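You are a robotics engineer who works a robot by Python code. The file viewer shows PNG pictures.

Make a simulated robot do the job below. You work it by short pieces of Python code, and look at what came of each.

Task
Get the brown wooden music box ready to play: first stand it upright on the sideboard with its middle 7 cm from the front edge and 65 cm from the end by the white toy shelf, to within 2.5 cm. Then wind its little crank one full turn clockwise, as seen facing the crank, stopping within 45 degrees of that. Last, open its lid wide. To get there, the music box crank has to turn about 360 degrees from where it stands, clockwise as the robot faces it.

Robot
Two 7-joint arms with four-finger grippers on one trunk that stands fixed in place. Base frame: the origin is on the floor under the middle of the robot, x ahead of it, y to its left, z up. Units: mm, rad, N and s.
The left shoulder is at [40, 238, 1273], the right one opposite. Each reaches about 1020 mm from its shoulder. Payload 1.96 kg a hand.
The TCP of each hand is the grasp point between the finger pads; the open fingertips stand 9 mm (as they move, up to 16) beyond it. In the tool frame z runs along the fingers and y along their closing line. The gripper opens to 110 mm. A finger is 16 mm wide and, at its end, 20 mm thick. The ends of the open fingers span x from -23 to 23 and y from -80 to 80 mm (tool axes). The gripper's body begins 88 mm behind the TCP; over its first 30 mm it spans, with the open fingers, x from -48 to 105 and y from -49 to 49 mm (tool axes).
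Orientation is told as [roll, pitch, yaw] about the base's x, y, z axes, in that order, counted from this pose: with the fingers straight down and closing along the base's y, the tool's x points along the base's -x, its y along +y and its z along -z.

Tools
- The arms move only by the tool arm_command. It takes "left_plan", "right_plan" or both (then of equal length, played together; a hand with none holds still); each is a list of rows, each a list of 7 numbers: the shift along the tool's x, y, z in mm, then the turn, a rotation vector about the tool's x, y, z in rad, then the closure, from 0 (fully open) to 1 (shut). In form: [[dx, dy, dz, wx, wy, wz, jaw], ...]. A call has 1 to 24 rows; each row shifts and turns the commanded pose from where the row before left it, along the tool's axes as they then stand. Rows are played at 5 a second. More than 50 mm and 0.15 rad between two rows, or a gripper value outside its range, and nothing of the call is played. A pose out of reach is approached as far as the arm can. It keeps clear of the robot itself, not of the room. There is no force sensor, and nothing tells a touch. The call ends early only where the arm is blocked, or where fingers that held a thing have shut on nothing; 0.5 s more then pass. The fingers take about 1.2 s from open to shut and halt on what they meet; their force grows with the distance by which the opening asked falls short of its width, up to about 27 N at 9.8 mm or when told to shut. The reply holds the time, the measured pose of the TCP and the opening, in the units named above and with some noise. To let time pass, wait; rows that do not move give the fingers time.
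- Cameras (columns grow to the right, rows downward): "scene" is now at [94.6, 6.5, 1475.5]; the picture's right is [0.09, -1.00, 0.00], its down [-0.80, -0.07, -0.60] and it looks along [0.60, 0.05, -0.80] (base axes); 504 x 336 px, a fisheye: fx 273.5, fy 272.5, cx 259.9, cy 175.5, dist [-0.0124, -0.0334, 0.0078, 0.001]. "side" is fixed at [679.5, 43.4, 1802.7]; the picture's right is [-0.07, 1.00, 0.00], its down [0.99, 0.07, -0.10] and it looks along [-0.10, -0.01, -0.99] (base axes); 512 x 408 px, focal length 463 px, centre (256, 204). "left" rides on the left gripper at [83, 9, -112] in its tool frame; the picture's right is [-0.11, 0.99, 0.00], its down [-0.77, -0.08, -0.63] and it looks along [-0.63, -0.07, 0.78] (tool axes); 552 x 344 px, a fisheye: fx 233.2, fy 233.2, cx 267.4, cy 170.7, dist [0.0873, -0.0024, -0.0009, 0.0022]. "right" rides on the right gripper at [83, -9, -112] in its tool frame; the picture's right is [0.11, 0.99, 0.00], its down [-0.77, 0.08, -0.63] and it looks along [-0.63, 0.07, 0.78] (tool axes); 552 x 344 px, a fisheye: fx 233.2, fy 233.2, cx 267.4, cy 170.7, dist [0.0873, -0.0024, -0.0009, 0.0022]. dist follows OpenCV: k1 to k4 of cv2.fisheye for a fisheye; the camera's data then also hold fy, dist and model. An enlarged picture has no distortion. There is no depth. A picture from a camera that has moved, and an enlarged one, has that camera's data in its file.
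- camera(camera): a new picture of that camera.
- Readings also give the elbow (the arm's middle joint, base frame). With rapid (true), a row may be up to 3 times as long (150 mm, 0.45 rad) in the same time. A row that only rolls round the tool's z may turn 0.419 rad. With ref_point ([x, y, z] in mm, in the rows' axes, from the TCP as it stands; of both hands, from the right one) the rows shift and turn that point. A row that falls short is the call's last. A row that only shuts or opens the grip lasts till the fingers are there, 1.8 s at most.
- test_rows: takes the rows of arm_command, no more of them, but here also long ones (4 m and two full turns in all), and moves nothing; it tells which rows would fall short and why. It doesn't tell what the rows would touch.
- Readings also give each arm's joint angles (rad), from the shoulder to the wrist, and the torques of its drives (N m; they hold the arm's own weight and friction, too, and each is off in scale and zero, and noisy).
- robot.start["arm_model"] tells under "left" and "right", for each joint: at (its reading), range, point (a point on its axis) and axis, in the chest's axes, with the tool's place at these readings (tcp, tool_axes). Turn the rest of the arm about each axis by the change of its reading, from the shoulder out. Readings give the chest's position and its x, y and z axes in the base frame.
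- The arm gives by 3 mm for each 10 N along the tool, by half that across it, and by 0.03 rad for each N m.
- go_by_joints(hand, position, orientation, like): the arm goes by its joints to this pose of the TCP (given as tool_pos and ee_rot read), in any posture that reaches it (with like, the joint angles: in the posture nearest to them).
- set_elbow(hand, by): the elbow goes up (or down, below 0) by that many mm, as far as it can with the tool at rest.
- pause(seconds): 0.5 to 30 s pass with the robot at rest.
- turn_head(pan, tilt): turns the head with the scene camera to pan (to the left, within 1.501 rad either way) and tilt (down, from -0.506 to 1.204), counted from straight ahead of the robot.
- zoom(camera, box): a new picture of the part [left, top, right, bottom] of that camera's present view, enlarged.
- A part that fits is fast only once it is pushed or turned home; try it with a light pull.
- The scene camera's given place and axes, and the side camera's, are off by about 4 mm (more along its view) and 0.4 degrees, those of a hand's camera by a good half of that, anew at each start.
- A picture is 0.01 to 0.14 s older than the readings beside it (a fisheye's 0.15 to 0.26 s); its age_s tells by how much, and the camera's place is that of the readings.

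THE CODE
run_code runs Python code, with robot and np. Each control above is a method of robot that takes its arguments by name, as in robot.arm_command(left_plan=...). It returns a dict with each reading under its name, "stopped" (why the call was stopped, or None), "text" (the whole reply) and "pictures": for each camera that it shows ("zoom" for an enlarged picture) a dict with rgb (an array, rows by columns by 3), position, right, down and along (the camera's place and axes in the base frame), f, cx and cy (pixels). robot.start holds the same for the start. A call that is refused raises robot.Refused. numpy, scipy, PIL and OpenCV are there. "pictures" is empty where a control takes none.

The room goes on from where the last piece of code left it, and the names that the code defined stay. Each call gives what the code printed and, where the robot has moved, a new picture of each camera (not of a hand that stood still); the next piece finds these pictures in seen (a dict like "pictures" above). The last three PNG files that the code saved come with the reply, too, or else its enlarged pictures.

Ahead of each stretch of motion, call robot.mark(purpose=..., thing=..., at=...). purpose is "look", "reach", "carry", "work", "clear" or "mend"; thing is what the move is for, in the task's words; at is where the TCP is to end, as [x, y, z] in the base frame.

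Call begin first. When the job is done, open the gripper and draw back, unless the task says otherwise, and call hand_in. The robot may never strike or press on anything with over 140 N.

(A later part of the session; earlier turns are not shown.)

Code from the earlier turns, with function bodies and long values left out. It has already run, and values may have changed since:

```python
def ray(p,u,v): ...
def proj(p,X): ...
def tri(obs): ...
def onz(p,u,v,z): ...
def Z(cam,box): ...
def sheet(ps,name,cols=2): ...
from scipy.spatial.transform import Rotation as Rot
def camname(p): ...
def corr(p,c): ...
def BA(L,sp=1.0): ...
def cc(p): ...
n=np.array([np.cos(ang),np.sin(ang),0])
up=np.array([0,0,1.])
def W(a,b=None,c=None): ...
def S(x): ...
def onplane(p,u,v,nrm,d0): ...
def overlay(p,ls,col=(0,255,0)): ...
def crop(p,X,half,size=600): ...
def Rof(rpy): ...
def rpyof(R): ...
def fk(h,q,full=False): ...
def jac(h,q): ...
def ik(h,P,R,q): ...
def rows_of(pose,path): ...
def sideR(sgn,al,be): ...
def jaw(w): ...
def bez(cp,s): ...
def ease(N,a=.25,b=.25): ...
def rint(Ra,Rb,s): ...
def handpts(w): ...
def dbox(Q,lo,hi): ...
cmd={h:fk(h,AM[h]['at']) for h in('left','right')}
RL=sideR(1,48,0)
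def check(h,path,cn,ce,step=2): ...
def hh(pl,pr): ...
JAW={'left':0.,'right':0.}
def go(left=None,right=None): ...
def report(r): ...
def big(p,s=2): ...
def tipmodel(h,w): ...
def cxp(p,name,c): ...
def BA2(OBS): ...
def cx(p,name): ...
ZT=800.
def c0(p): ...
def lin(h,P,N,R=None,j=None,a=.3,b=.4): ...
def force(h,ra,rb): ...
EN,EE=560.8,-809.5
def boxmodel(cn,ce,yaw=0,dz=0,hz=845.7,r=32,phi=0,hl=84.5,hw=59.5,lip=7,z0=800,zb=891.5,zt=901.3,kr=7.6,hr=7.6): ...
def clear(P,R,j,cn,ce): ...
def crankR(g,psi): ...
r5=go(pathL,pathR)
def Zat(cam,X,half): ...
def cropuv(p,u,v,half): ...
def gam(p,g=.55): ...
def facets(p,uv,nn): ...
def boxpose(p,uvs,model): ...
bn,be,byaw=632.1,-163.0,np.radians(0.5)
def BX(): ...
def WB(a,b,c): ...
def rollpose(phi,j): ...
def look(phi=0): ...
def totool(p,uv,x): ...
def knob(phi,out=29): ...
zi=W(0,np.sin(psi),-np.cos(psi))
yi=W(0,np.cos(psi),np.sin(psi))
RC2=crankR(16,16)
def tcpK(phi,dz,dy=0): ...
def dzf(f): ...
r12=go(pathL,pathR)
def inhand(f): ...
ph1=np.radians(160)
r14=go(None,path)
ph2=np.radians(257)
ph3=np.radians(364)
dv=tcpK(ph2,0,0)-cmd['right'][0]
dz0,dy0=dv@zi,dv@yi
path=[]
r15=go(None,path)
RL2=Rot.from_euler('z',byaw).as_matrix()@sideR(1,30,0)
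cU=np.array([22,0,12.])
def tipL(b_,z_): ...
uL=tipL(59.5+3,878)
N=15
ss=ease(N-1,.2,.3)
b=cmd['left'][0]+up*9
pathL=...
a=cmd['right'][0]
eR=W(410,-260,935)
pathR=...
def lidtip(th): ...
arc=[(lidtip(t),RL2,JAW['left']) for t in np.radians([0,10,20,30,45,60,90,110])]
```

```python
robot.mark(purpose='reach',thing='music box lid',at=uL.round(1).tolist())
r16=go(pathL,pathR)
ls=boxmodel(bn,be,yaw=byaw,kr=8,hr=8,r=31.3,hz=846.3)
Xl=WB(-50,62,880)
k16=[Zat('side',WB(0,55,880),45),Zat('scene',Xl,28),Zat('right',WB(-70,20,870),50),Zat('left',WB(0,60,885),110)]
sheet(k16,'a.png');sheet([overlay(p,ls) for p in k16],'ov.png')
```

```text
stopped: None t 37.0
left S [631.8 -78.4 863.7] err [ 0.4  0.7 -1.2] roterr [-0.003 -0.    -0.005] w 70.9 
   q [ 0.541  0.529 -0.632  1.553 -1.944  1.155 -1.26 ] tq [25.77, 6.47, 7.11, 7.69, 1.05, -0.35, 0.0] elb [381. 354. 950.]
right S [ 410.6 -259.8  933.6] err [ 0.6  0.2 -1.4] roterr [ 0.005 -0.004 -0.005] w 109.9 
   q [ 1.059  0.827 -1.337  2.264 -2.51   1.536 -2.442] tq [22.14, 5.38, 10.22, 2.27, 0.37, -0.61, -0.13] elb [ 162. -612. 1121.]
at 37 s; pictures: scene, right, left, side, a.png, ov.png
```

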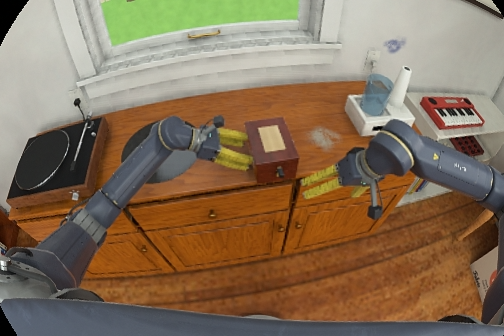

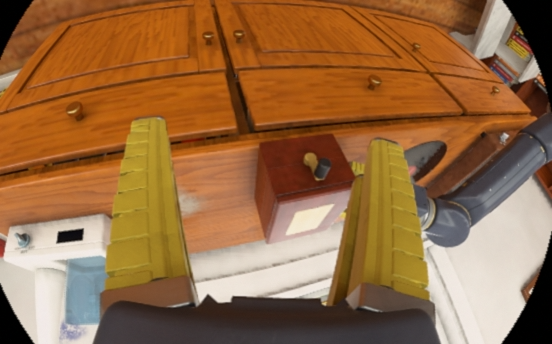

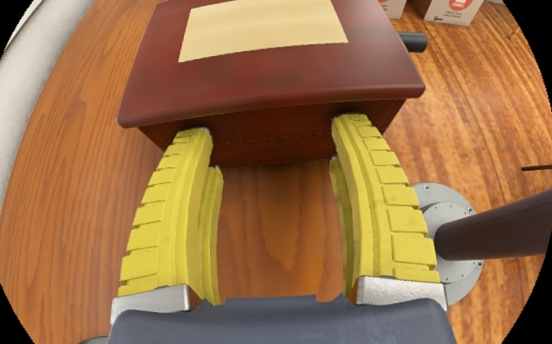

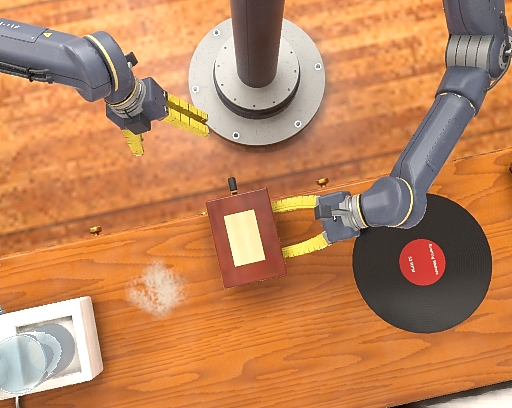

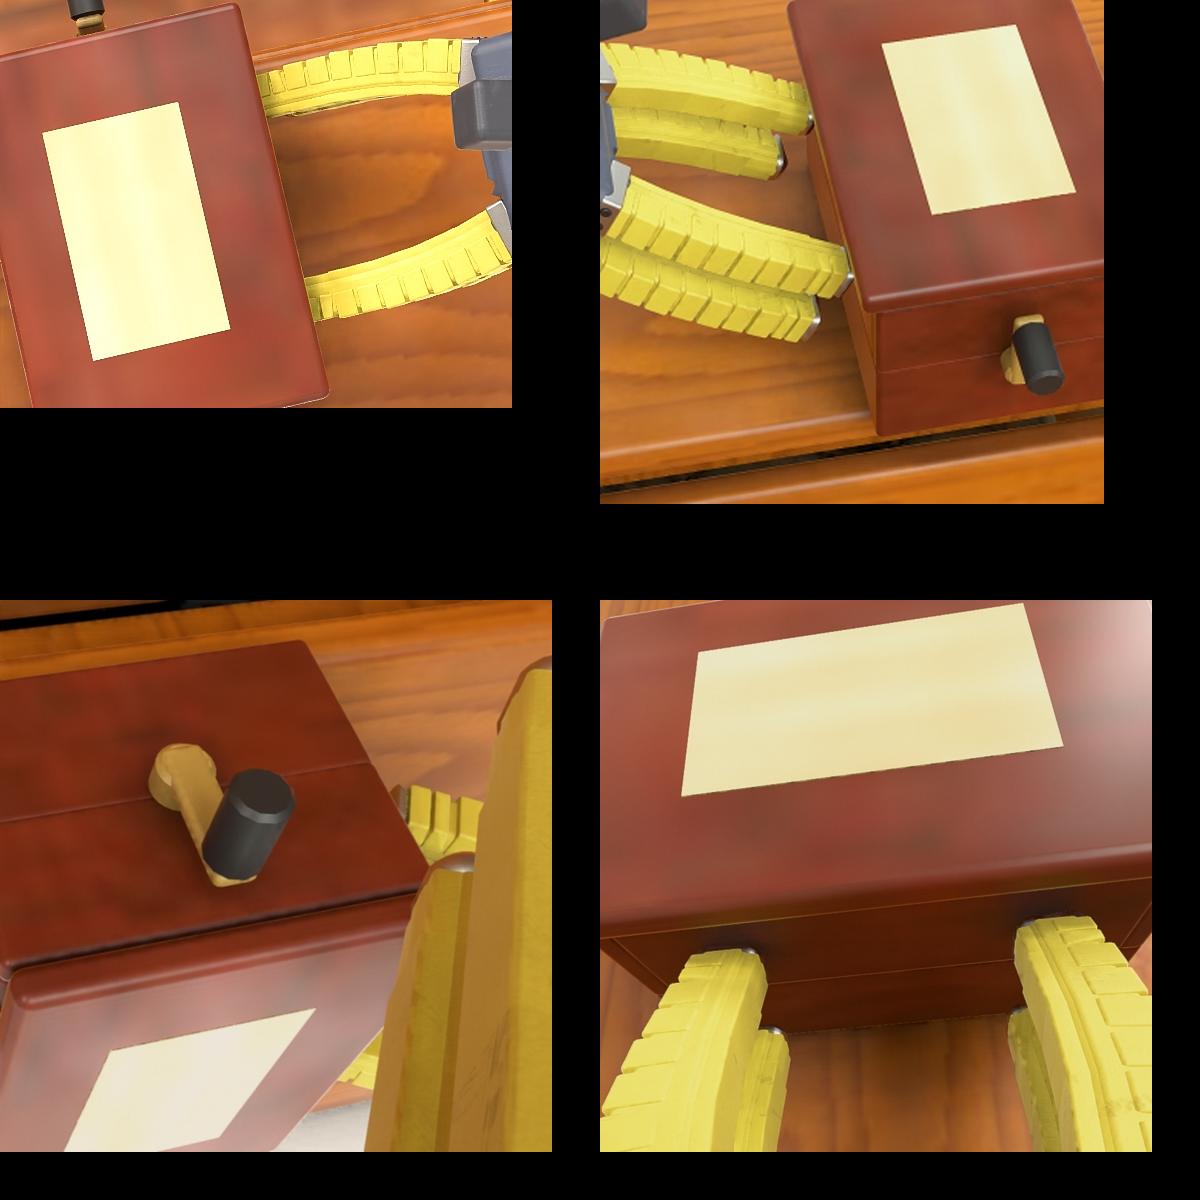

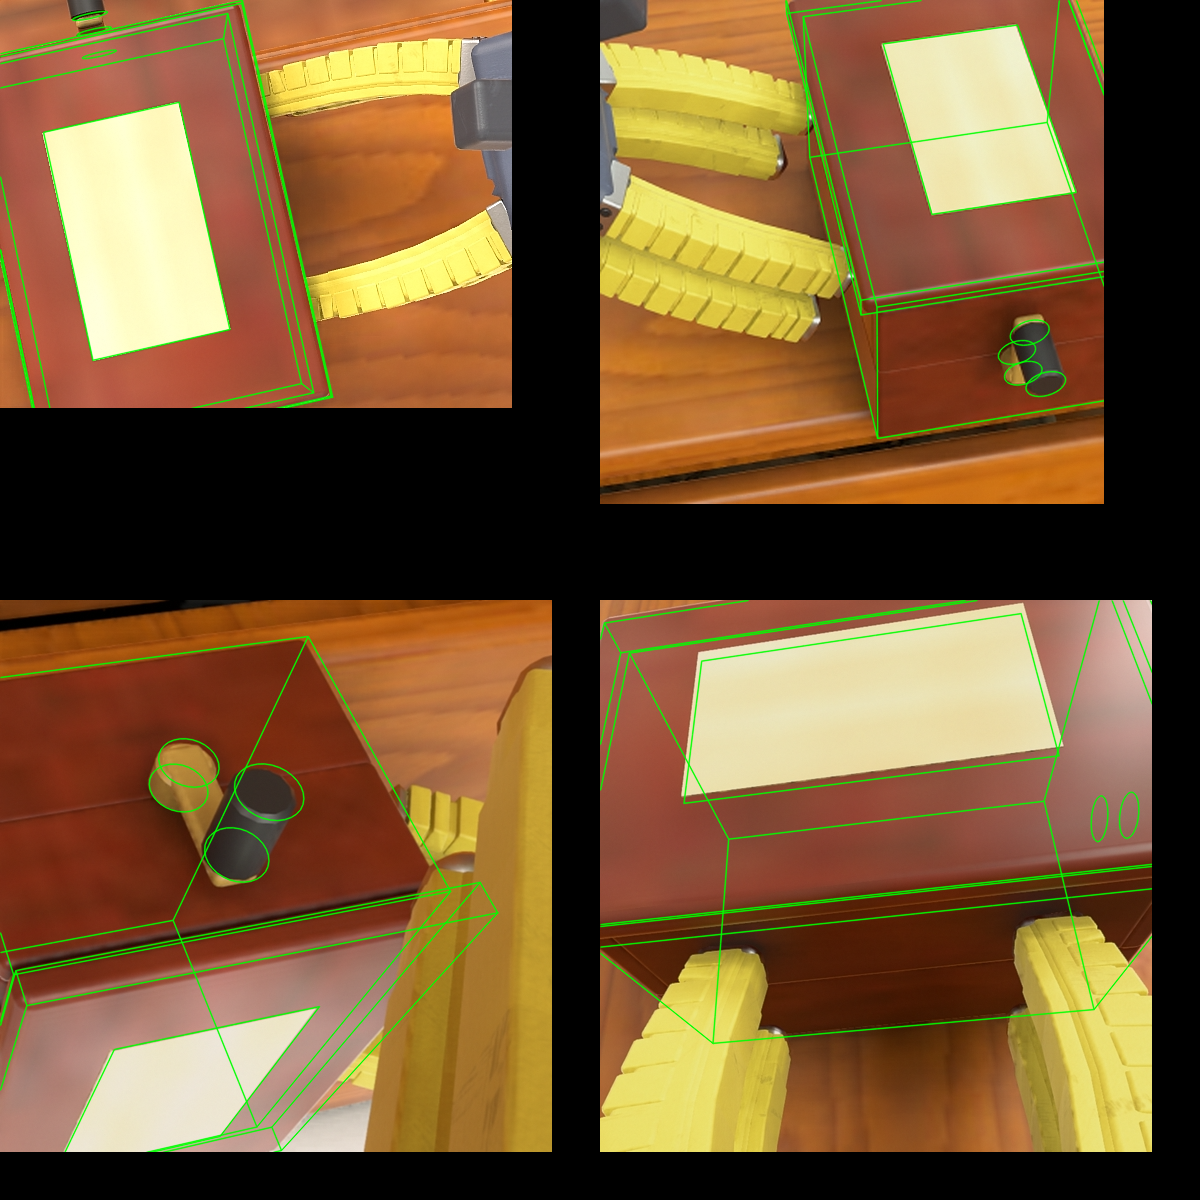

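```python
offL=W(0,-0.9,1.0)
def lidtip(th):
    r=np.interp(np.degrees(th),[0,4,35],[120.2,120,107])
    return tipL(-59.5+r*np.cos(th),891.5+r*np.sin(th))+offL
pl=[tipL(61.2,878.5)+offL,tipL(60.7,882)+offL,tipL(60.7,886.5)+offL]+[lidtip(np.radians(t)) for t in(0,3,7,12,18,25,32,38,42,44)]
robot.mark(purpose='work',thing='music box lid',at=pl[-1].round(1).tolist())
r17=go([(p_,RL2,JAW['left']) for p_ in pl])
print(force('left',r16,r17))
def lidmodel(th,hb=-59.5,hzz=891.5):
    def T(a):
        a=np.array(a,float);a=np.array([p*(1-s)+q*s for p,q in zip(a[:-1],a[1:]) for s in np.linspace(0,1,8)])
        return [WB(x,hb+(y-hb)*np.cos(th)-(z-hzz)*np.sin(th),hzz+(y-hb)*np.sin(th)+(z-hzz)*np.cos(th)) for x,y,z in a]
    return [T([(-87.5,-59.5,z),(87.5,-59.5,z),(87.5,66,z),(-87.5,66,z),(-87.5,-59.5,z)]) for z in(892,901.3)]
def looklid(th):
    bm=boxmodel(bn,be,yaw=byaw,kr=8,hr=8,r=31.3,hz=846.3);ls=bm[:6]+bm[13:]+lidmodel(np.radians(th))
    k=[Zat('side',WB(0,-10,900),70),Zat('scene',WB(-20,-10,910),55),Zat('right',WB(-70,-10,900),110),Zat('left',WB(0,-20,900),165)]
    sheet(k,'a.png');sheet([overlay(p,ls) for p in k],'ov.png');return k
k17=looklid(44.5)
```

```text
stopped: None t 40.0
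left S [ 632.  -125.8  953.8] err [ 0.2 -0.8  0. ] roterr [-0.003 -0.    -0.006] w 70.9 
   q [ 0.67   0.497 -0.658  1.665 -2.059  1.225 -1.03 ] tq [28.56, 4.47, 7.49, 6.94, 1.12, -0.62, -0.06] elb [413. 325. 977.]
right S [ 410.6 -259.8  933.5] err [ 0.6  0.2 -1.5] roterr [ 0.005 -0.004 -0.005] w 109.9 
   q [ 1.061  0.827 -1.337  2.262 -2.51   1.538 -2.443] tq [21.22, 5.47, 9.6, 3.16, 0.28, -0.7, 0.0] elb [ 162. -612. 1121.]
[ 4.5 -5.8  0.5]
at 41 s; pictures: scene, left, side, a.png, ov.png
```

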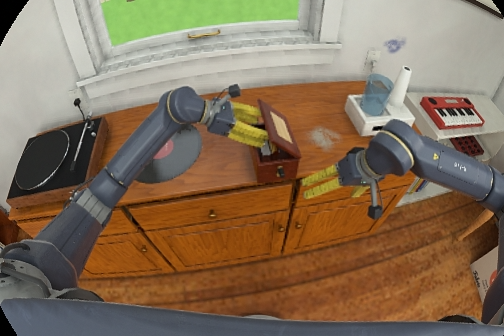

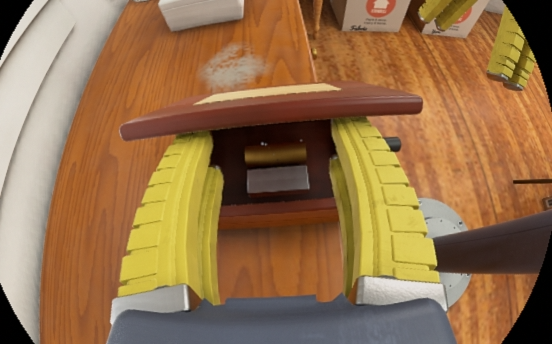

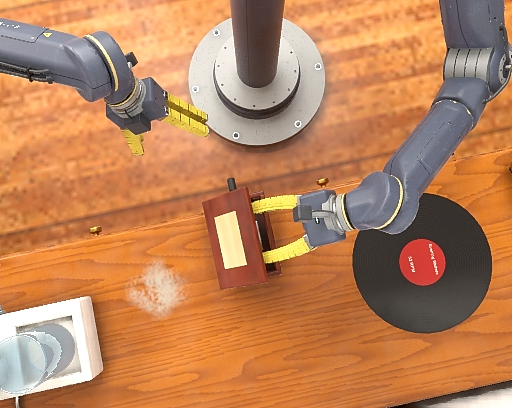

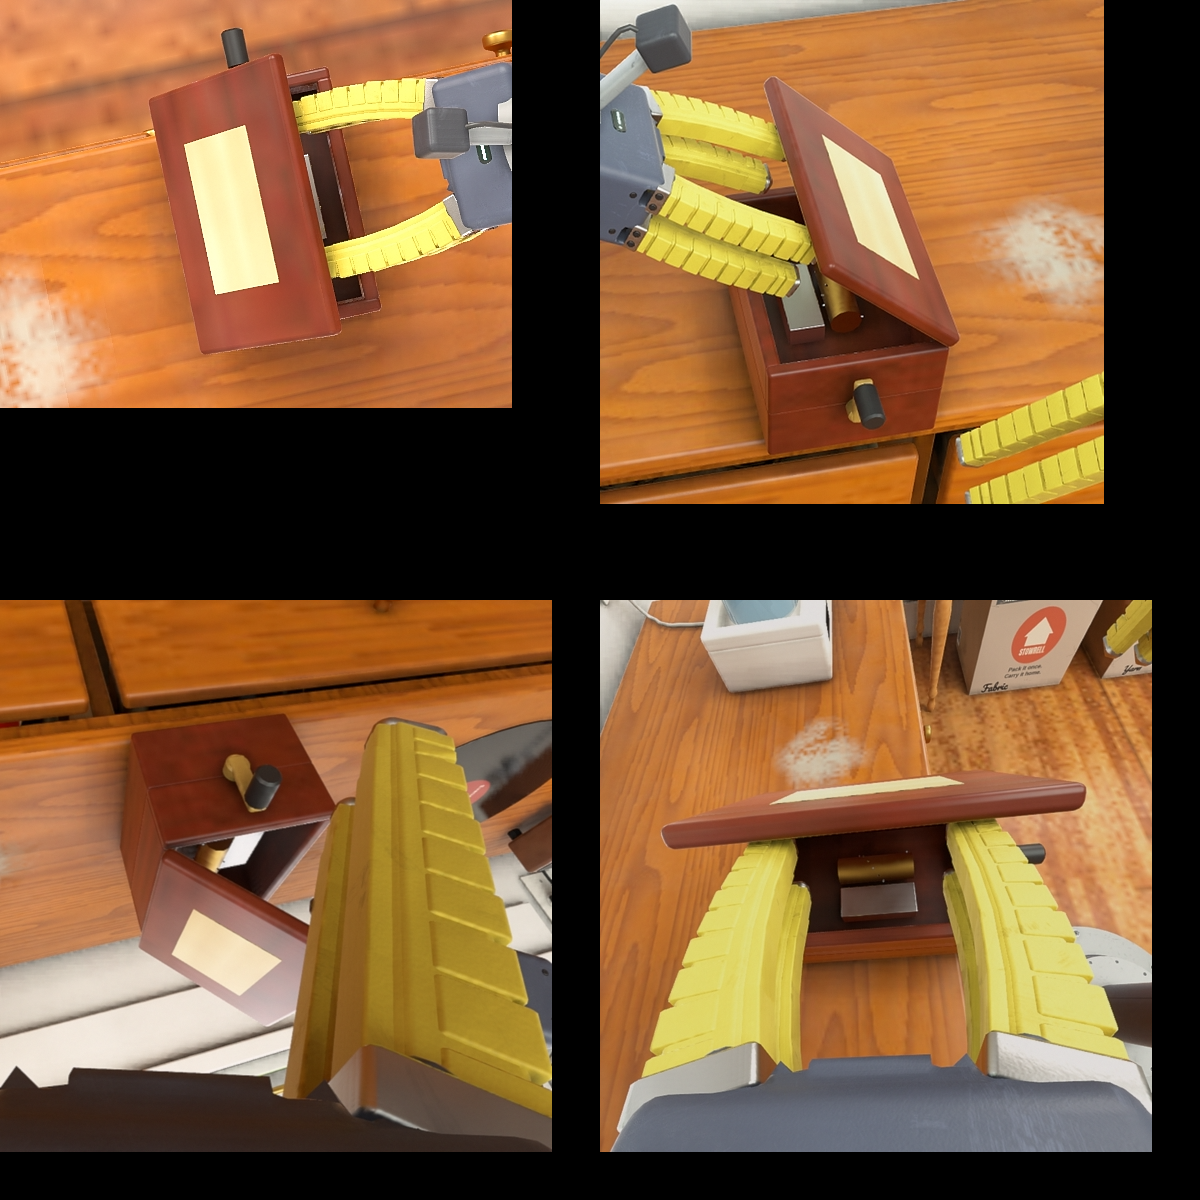

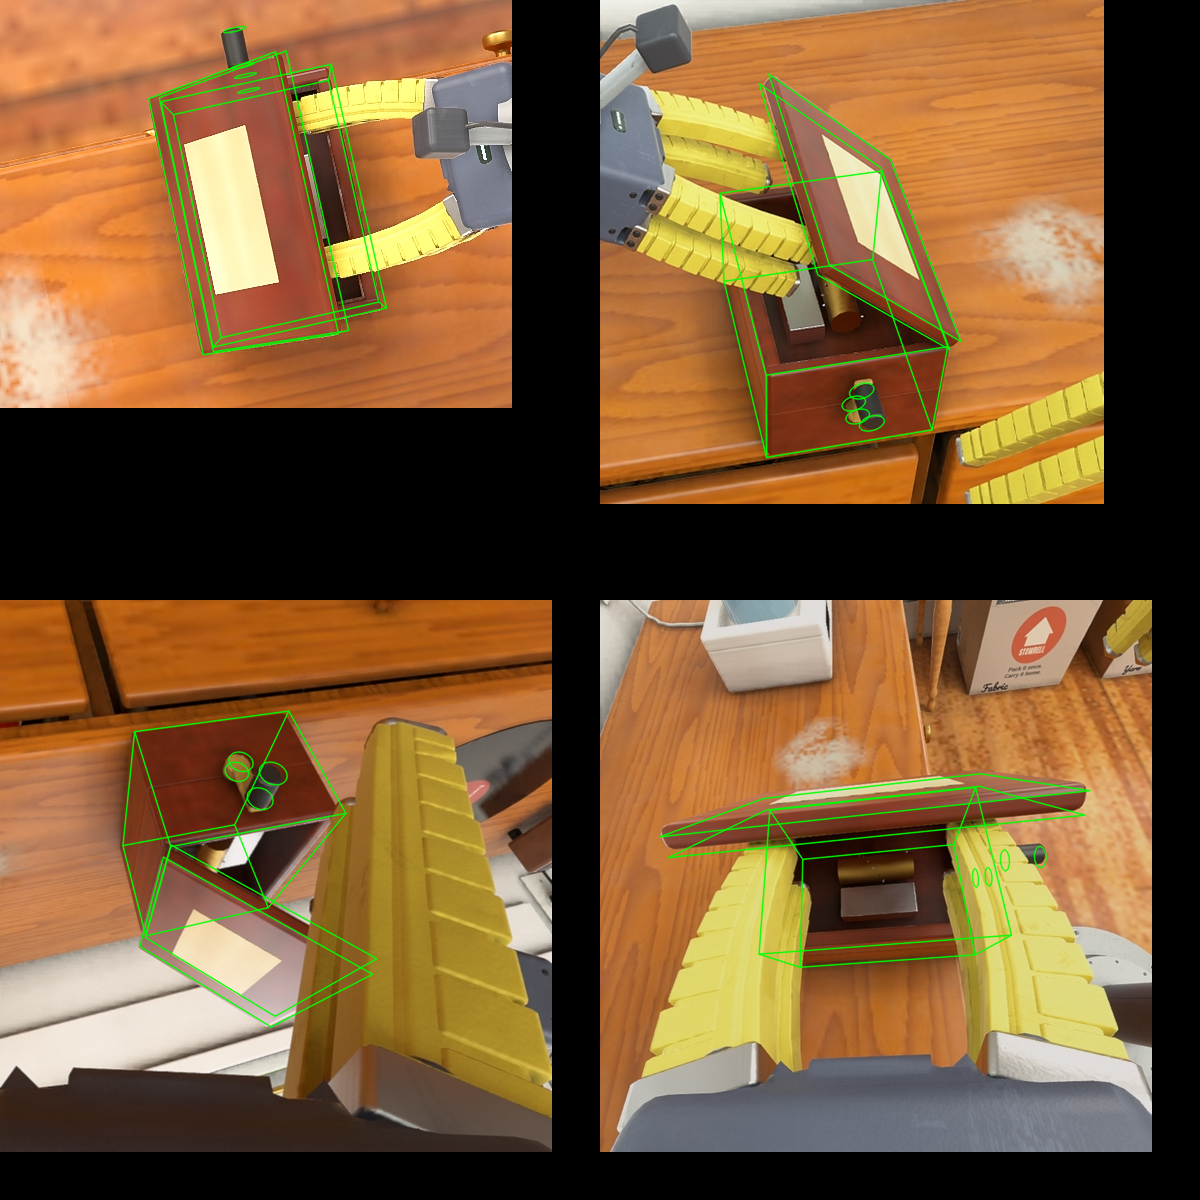

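```python
pl=[lidtip(np.radians(44+(96-44)*s)) for s in ease(11,.2,.45)]
robot.mark(purpose='work',thing='music box lid',at=pl[-1].round(1).tolist())
r18=go([(p_,RL2,JAW['left']) for p_ in pl])
print(force('left',r17,r18))
k18=looklid(96.5)
```

```text
stopped: None t 43.5
left S [ 632.1 -214.5  986. ] err [-0.4 -1.3  0.1] roterr [-0.003 -0.    -0.006] w 70.9 
   q [ 0.787  0.353 -0.737  1.592 -2.162  1.218 -0.904] tq [31.84, 0.4, 7.01, 6.68, 0.74, -0.78, -0.01] elb [447. 255. 991.]
right S [ 410.6 -259.7  933.5] err [ 0.6  0.3 -1.5] roterr [ 0.005 -0.002 -0.005] w 109.9 
   q [ 1.061  0.827 -1.337  2.262 -2.51   1.538 -2.442] tq [21.56, 5.27, 10.93, 2.12, 0.31, -0.76, -0.25] elb [ 162. -612. 1121.]
[ 4.4 -9.9  0.5]
at 44 s; pictures: scene, left, side, a.png, ov.png
```

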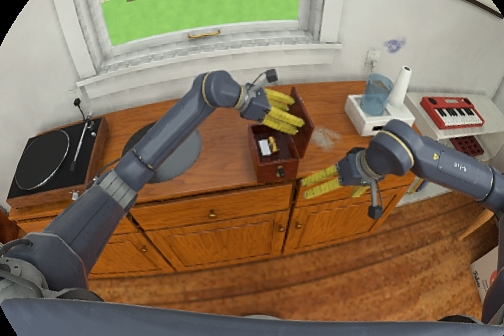

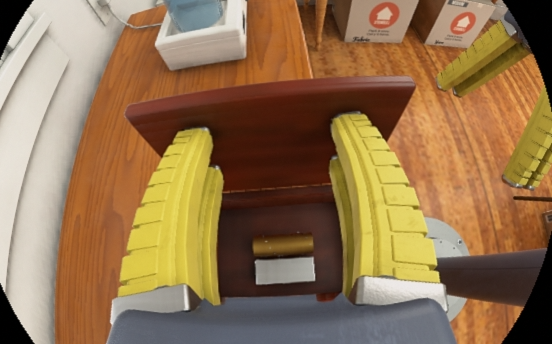

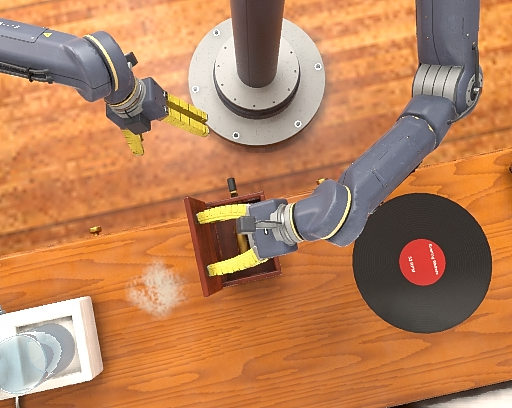

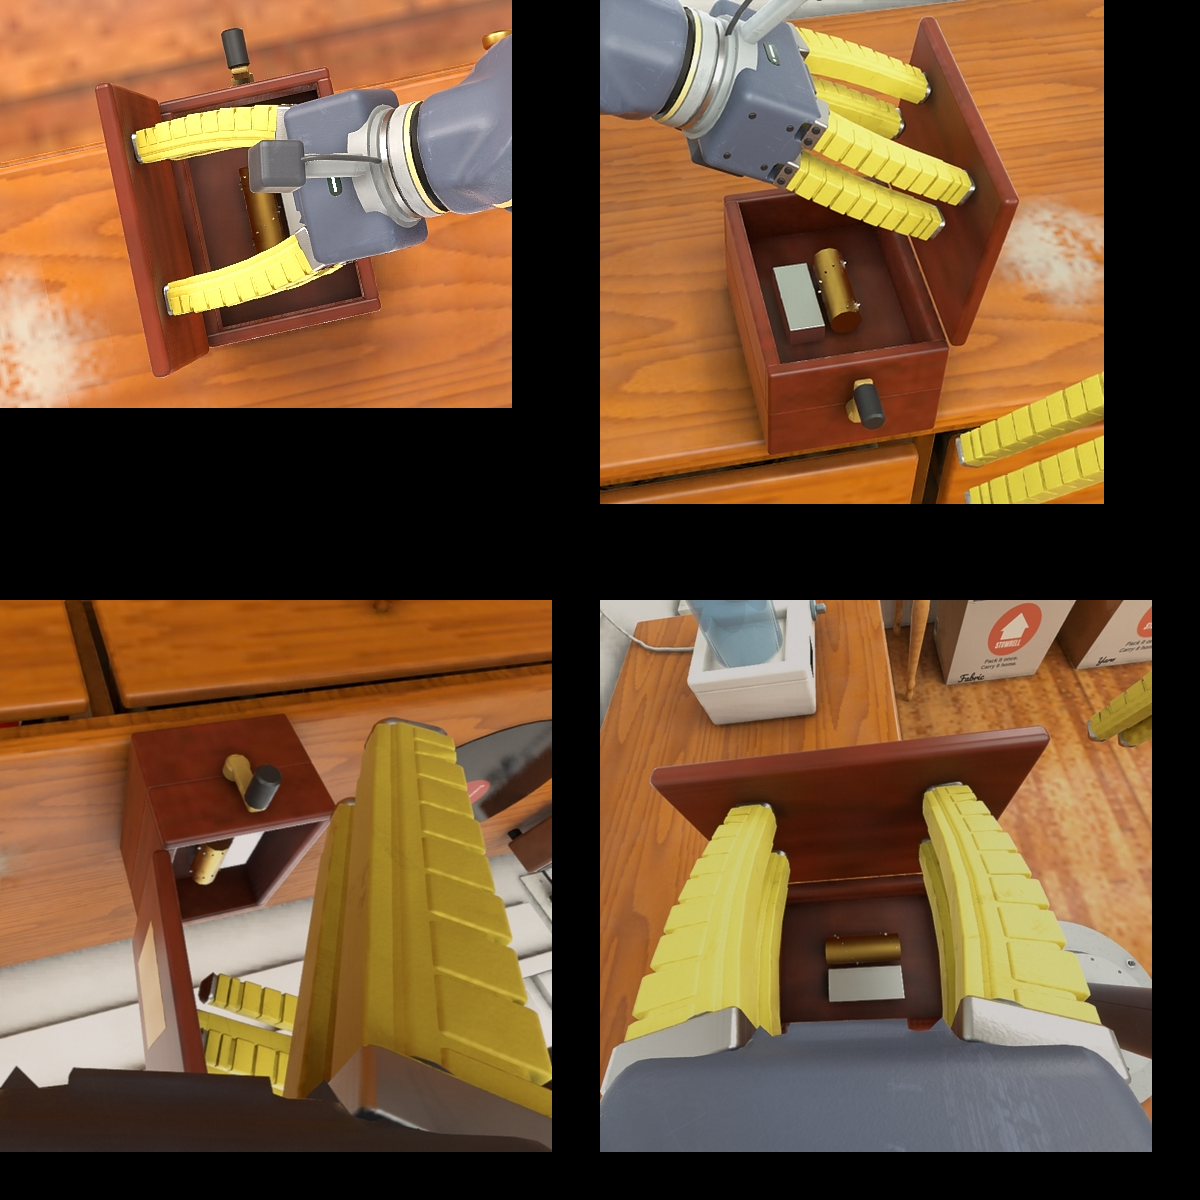

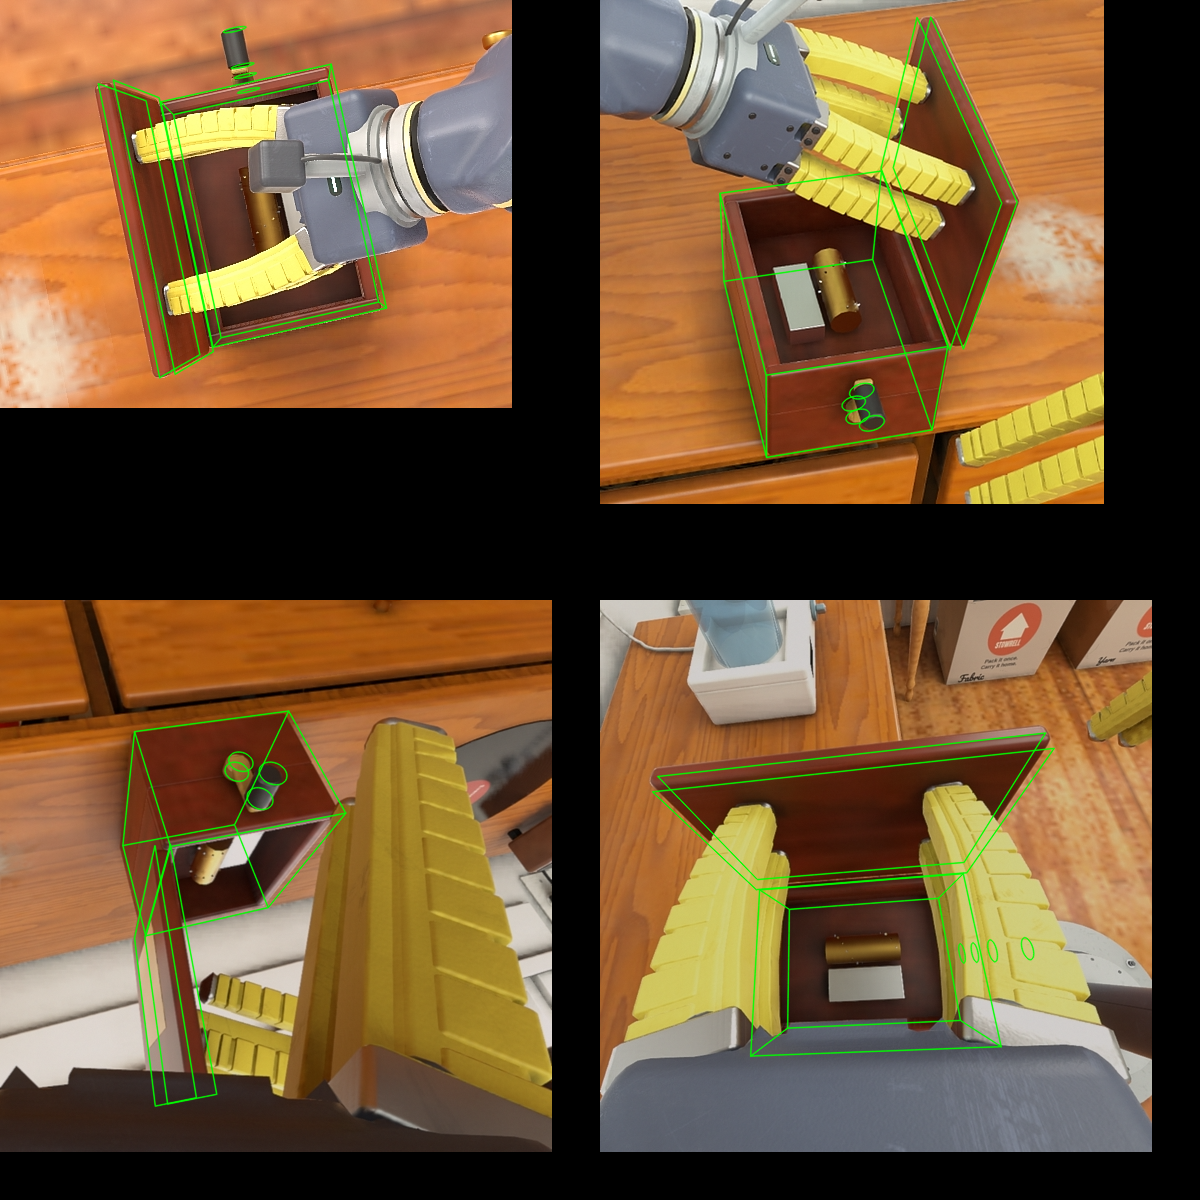

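```python
pl=[lidtip(np.radians(96+6.5*s)) for s in ease(4,.3,.5)]
robot.mark(purpose='work',thing='music box lid',at=pl[-1].round(1).tolist())
r19=go([(p_,RL2,JAW['left']) for p_ in pl])
print(force('left',r18,r19))
k19=looklid(104)
```

```text
stopped: None t 45.7
left S [ 632.  -224.1  984.9] err [-0.6  1.1  1. ] roterr [-0.002 -0.001 -0.005] w 70.9 
   q [ 0.787  0.325 -0.73   1.573 -2.182  1.223 -0.911] tq [30.39, -1.12, 5.82, 7.26, 0.78, -0.7, 0.0] elb [447. 242. 987.]
right S [ 410.6 -259.6  933.6] err [ 0.6  0.4 -1.4] roterr [ 0.005 -0.004 -0.005] w 109.9 
   q [ 1.061  0.827 -1.337  2.262 -2.51   1.538 -2.442] tq [22.09, 6.43, 10.62, 3.48, 0.18, -0.62, -0.2] elb [ 162. -612. 1121.]
[-2.  -1.8 -1.3]
at 47 s; pictures: scene, left, side, a.png, ov.png
```

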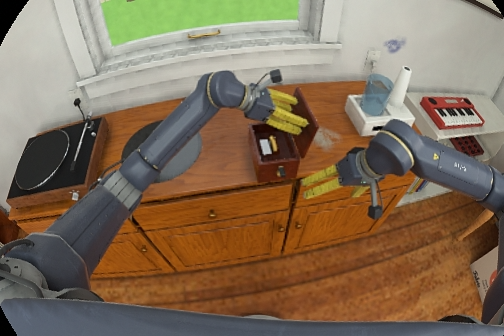

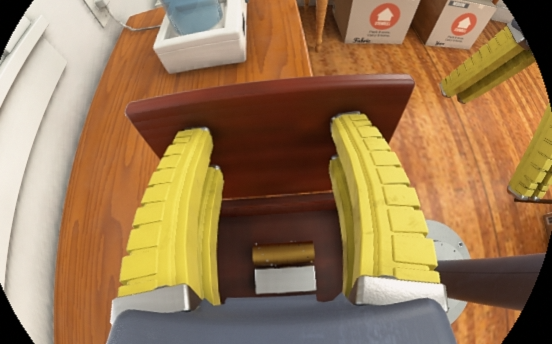

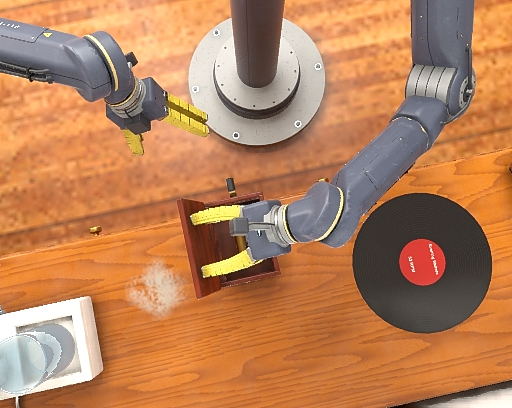

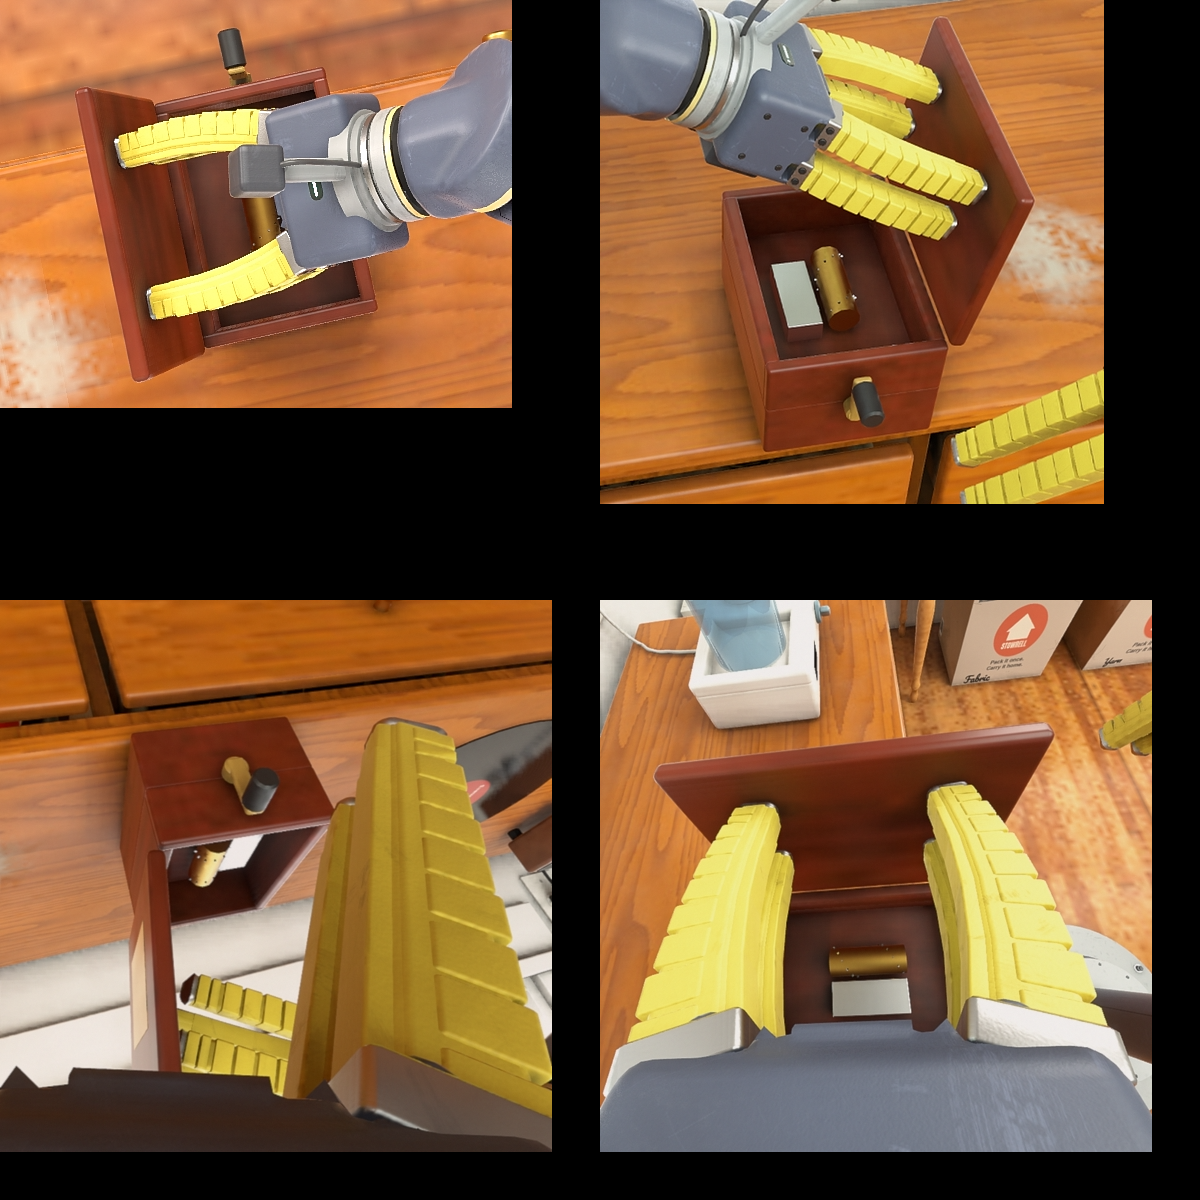

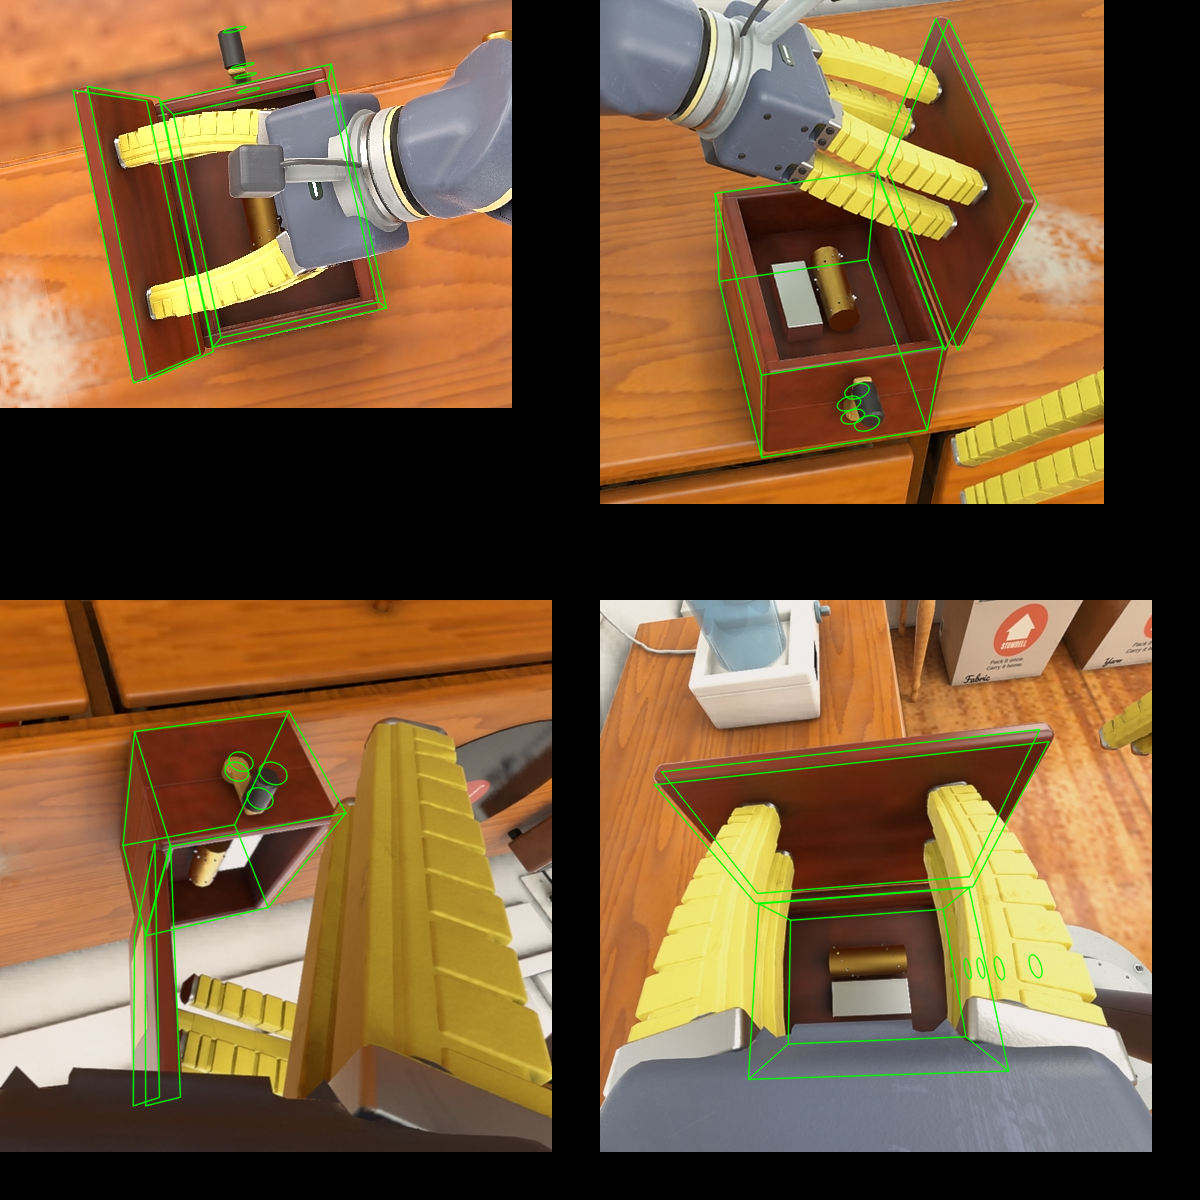

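```python
pl=[(lidtip(np.radians(t)),RL2,JAW['left']) for t in(101.7,100.6,99.3,97.5)]
a=pl[-1][0];eL=W(560,10,1070)
pl+=[(bez([a,a+W(0,90,15),eL],s),RL2,jaw(min(110,70+70*s)) if s>.1 else JAW['left']) for s in ease(11,.3,.35)]
check('left',pl,bn,be,5);t=robot.test_rows(left_plan=rows_of(cmd['left'],pl))['text'];print(t)
robot.mark(purpose='clear',thing='music box lid',at=eL.round(1).tolist())
r20=go(pl)
k20=looklid(100)
```

```text
left max step 37.3 0.0
4 [ 633. -212.  986.] [ 0.78  0.35 -0.72  1.6  -2.18  1.23 -0.9 ] 0.0 elb [445. 254. 990.] wr [ 631.  -15. 1100.] [ 68.2  58.4  88.6 159.7]
9 [ 608.  -95. 1022.] [ 0.7   0.58 -0.61  1.85 -2.08  1.3  -0.89] 0.0 elb [ 423.  362. 1000.] wr [ 606.  103. 1136.] [106.6  96.3 128.2 197.4]
14 [ 560.   10. 1070.] [ 0.59  0.81 -0.44  2.08 -1.93  1.34 -0.85] 0.0 elb [ 384.  461. 1028.] wr [ 558.  207. 1184.] [193.9 181.9 232.  245.6]
every row is in reach
stopped: None t 52.4
left S [ 558.5   10.4 1069.6] err [-1.5  0.4 -0.4] roterr [-0.002 -0.004  0.001] w 109.9 
   q [ 0.581  0.815 -0.442  2.087 -1.93   1.34  -0.853] tq [22.58, 10.49, 7.76, 4.1, 0.72, -0.72, -0.08] elb [ 384.  461. 1027.]
right S [ 410.5 -259.8  933.5] err [ 0.5  0.2 -1.5] roterr [ 0.005 -0.002 -0.005] w 109.9 
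   q [ 1.061  0.827 -1.337  2.262 -2.51   1.536 -2.442] tq [22.86, 4.43, 9.36, 3.17, 0.19, -0.52, -0.09] elb [ 162. -612. 1121.]
at 53 s; pictures: scene, left, side, a.png, ov.png
```

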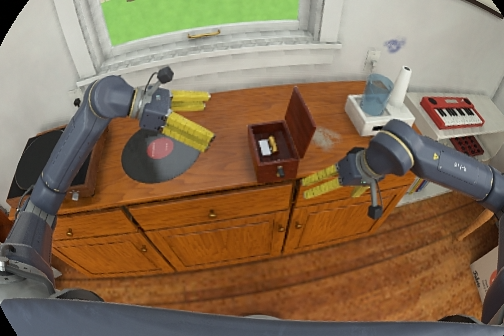

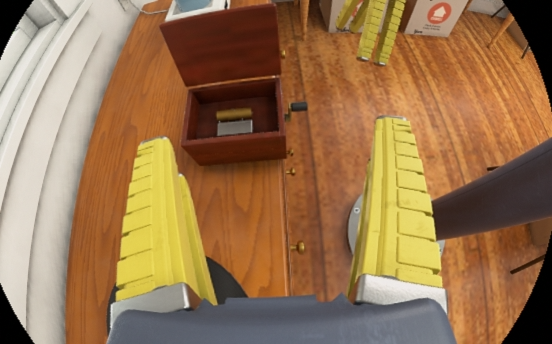

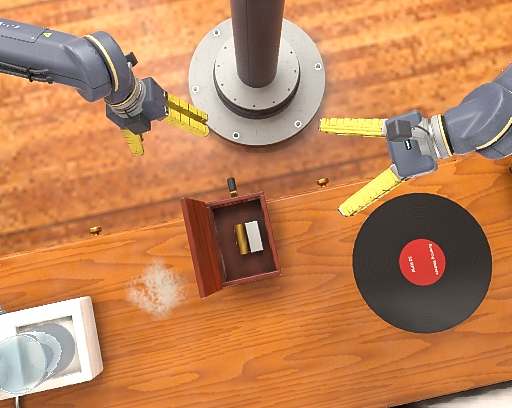

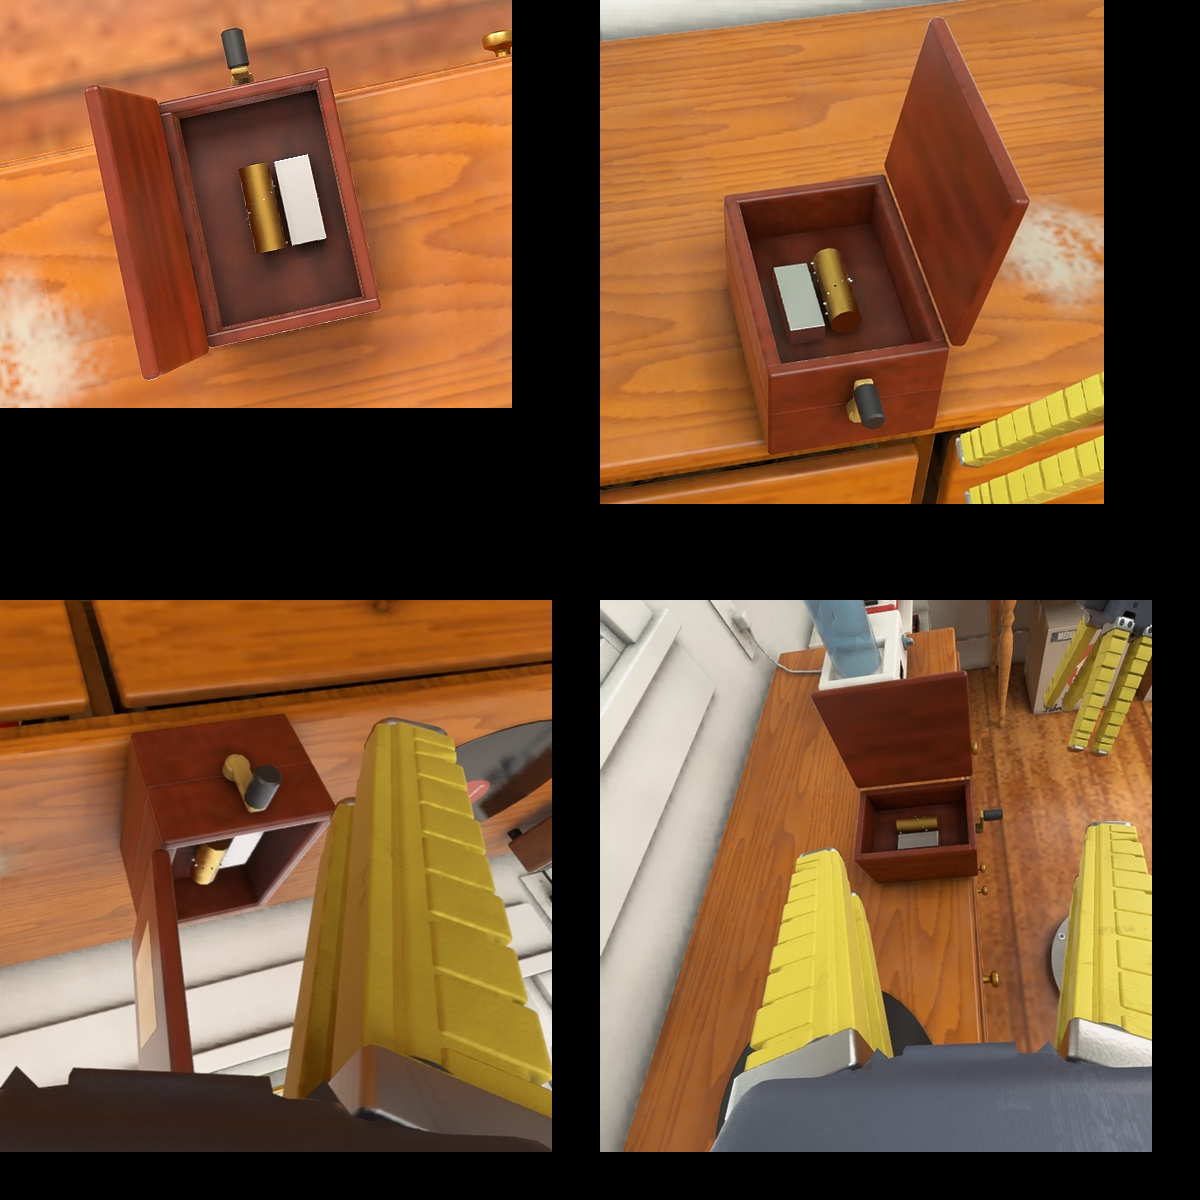

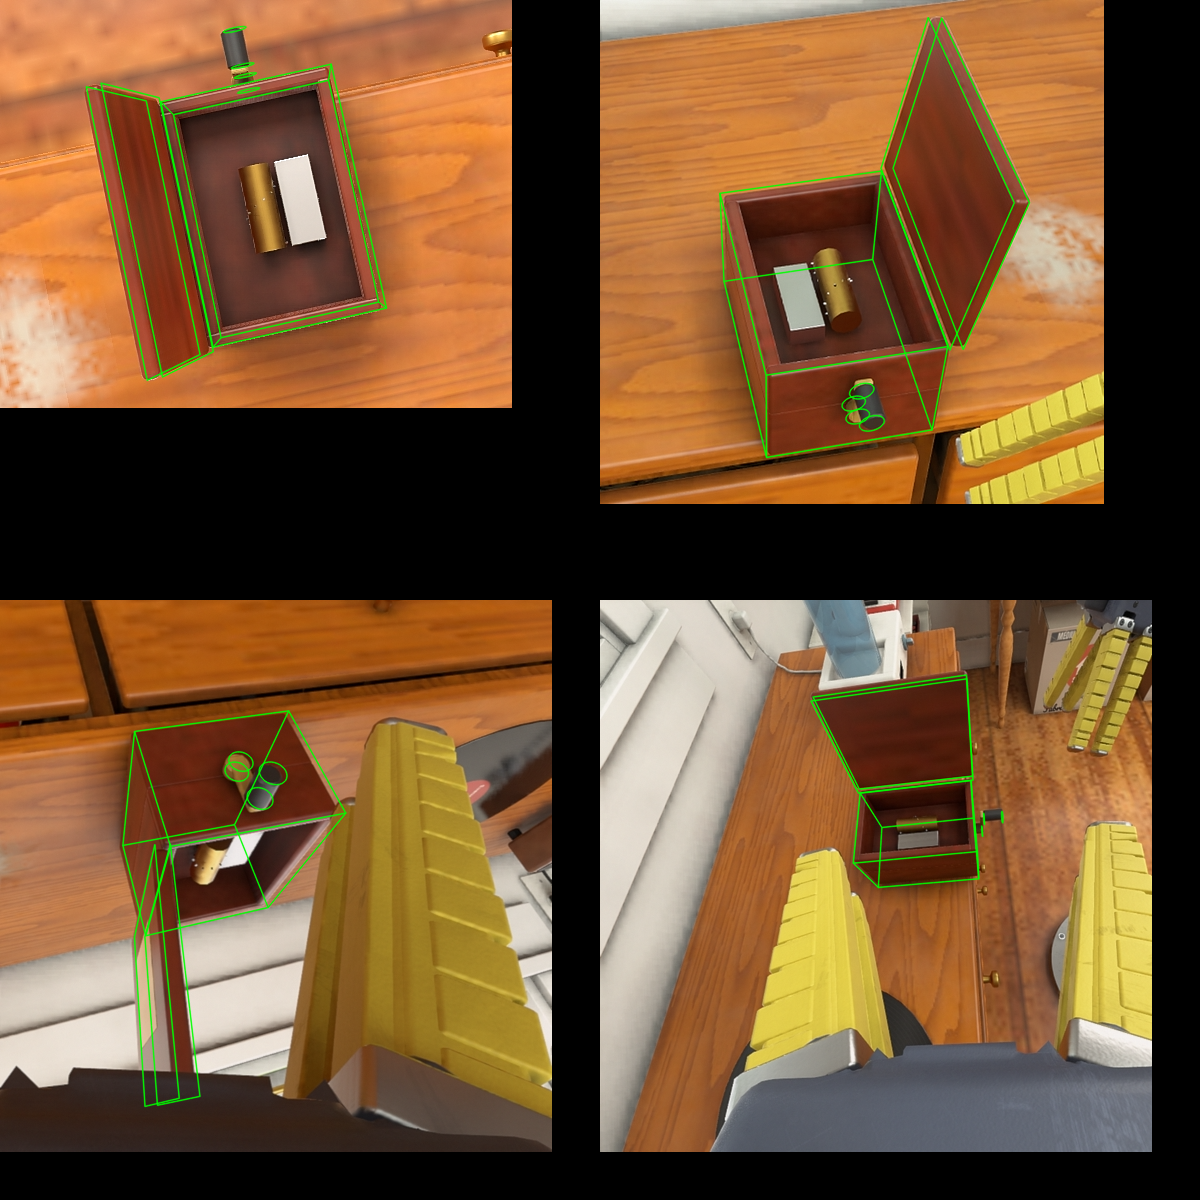

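```python
cs_=np.array([S(onplane(k20[0],u,v,up,891)) for u,v in[(160,104),(328,67),(381,310),(211,348)]]);c=cs_.mean(0)
print(cs_.round(1),'from front edge',round(c[0]-EN,1),'from shelf end',round(c[1]-EE,1))
zc2=Zat('left',W(EN,EE,ZT),30);zc3=Zat('scene',W(EN+60,EE+60,ZT),45)
ed=[[W(EN,EE+s,ZT) for s in np.linspace(0,300,9)],[W(EN+s,EE,ZT) for s in np.linspace(0,300,9)]]
sheet([overlay(zc3,ed),overlay(k20[3],ed)],'ov.png')
```

```text
[[ 549.8 -223.9  891. ]
 [ 548.9 -106.6  891. ]
 [ 717.  -106.4  891. ]
 [ 717.8 -223.1  891. ]] from front edge 72.6 from shelf end 644.5
at 56 s; pictures: ov.png
```

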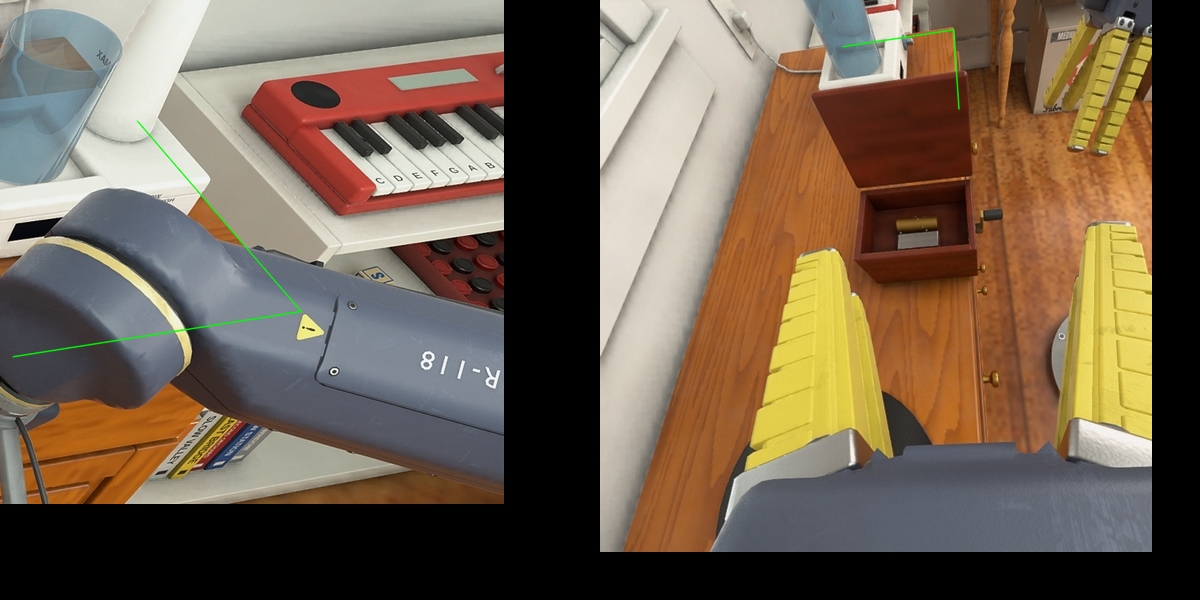

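Request:
hand_in()

```text
Handed in.
```

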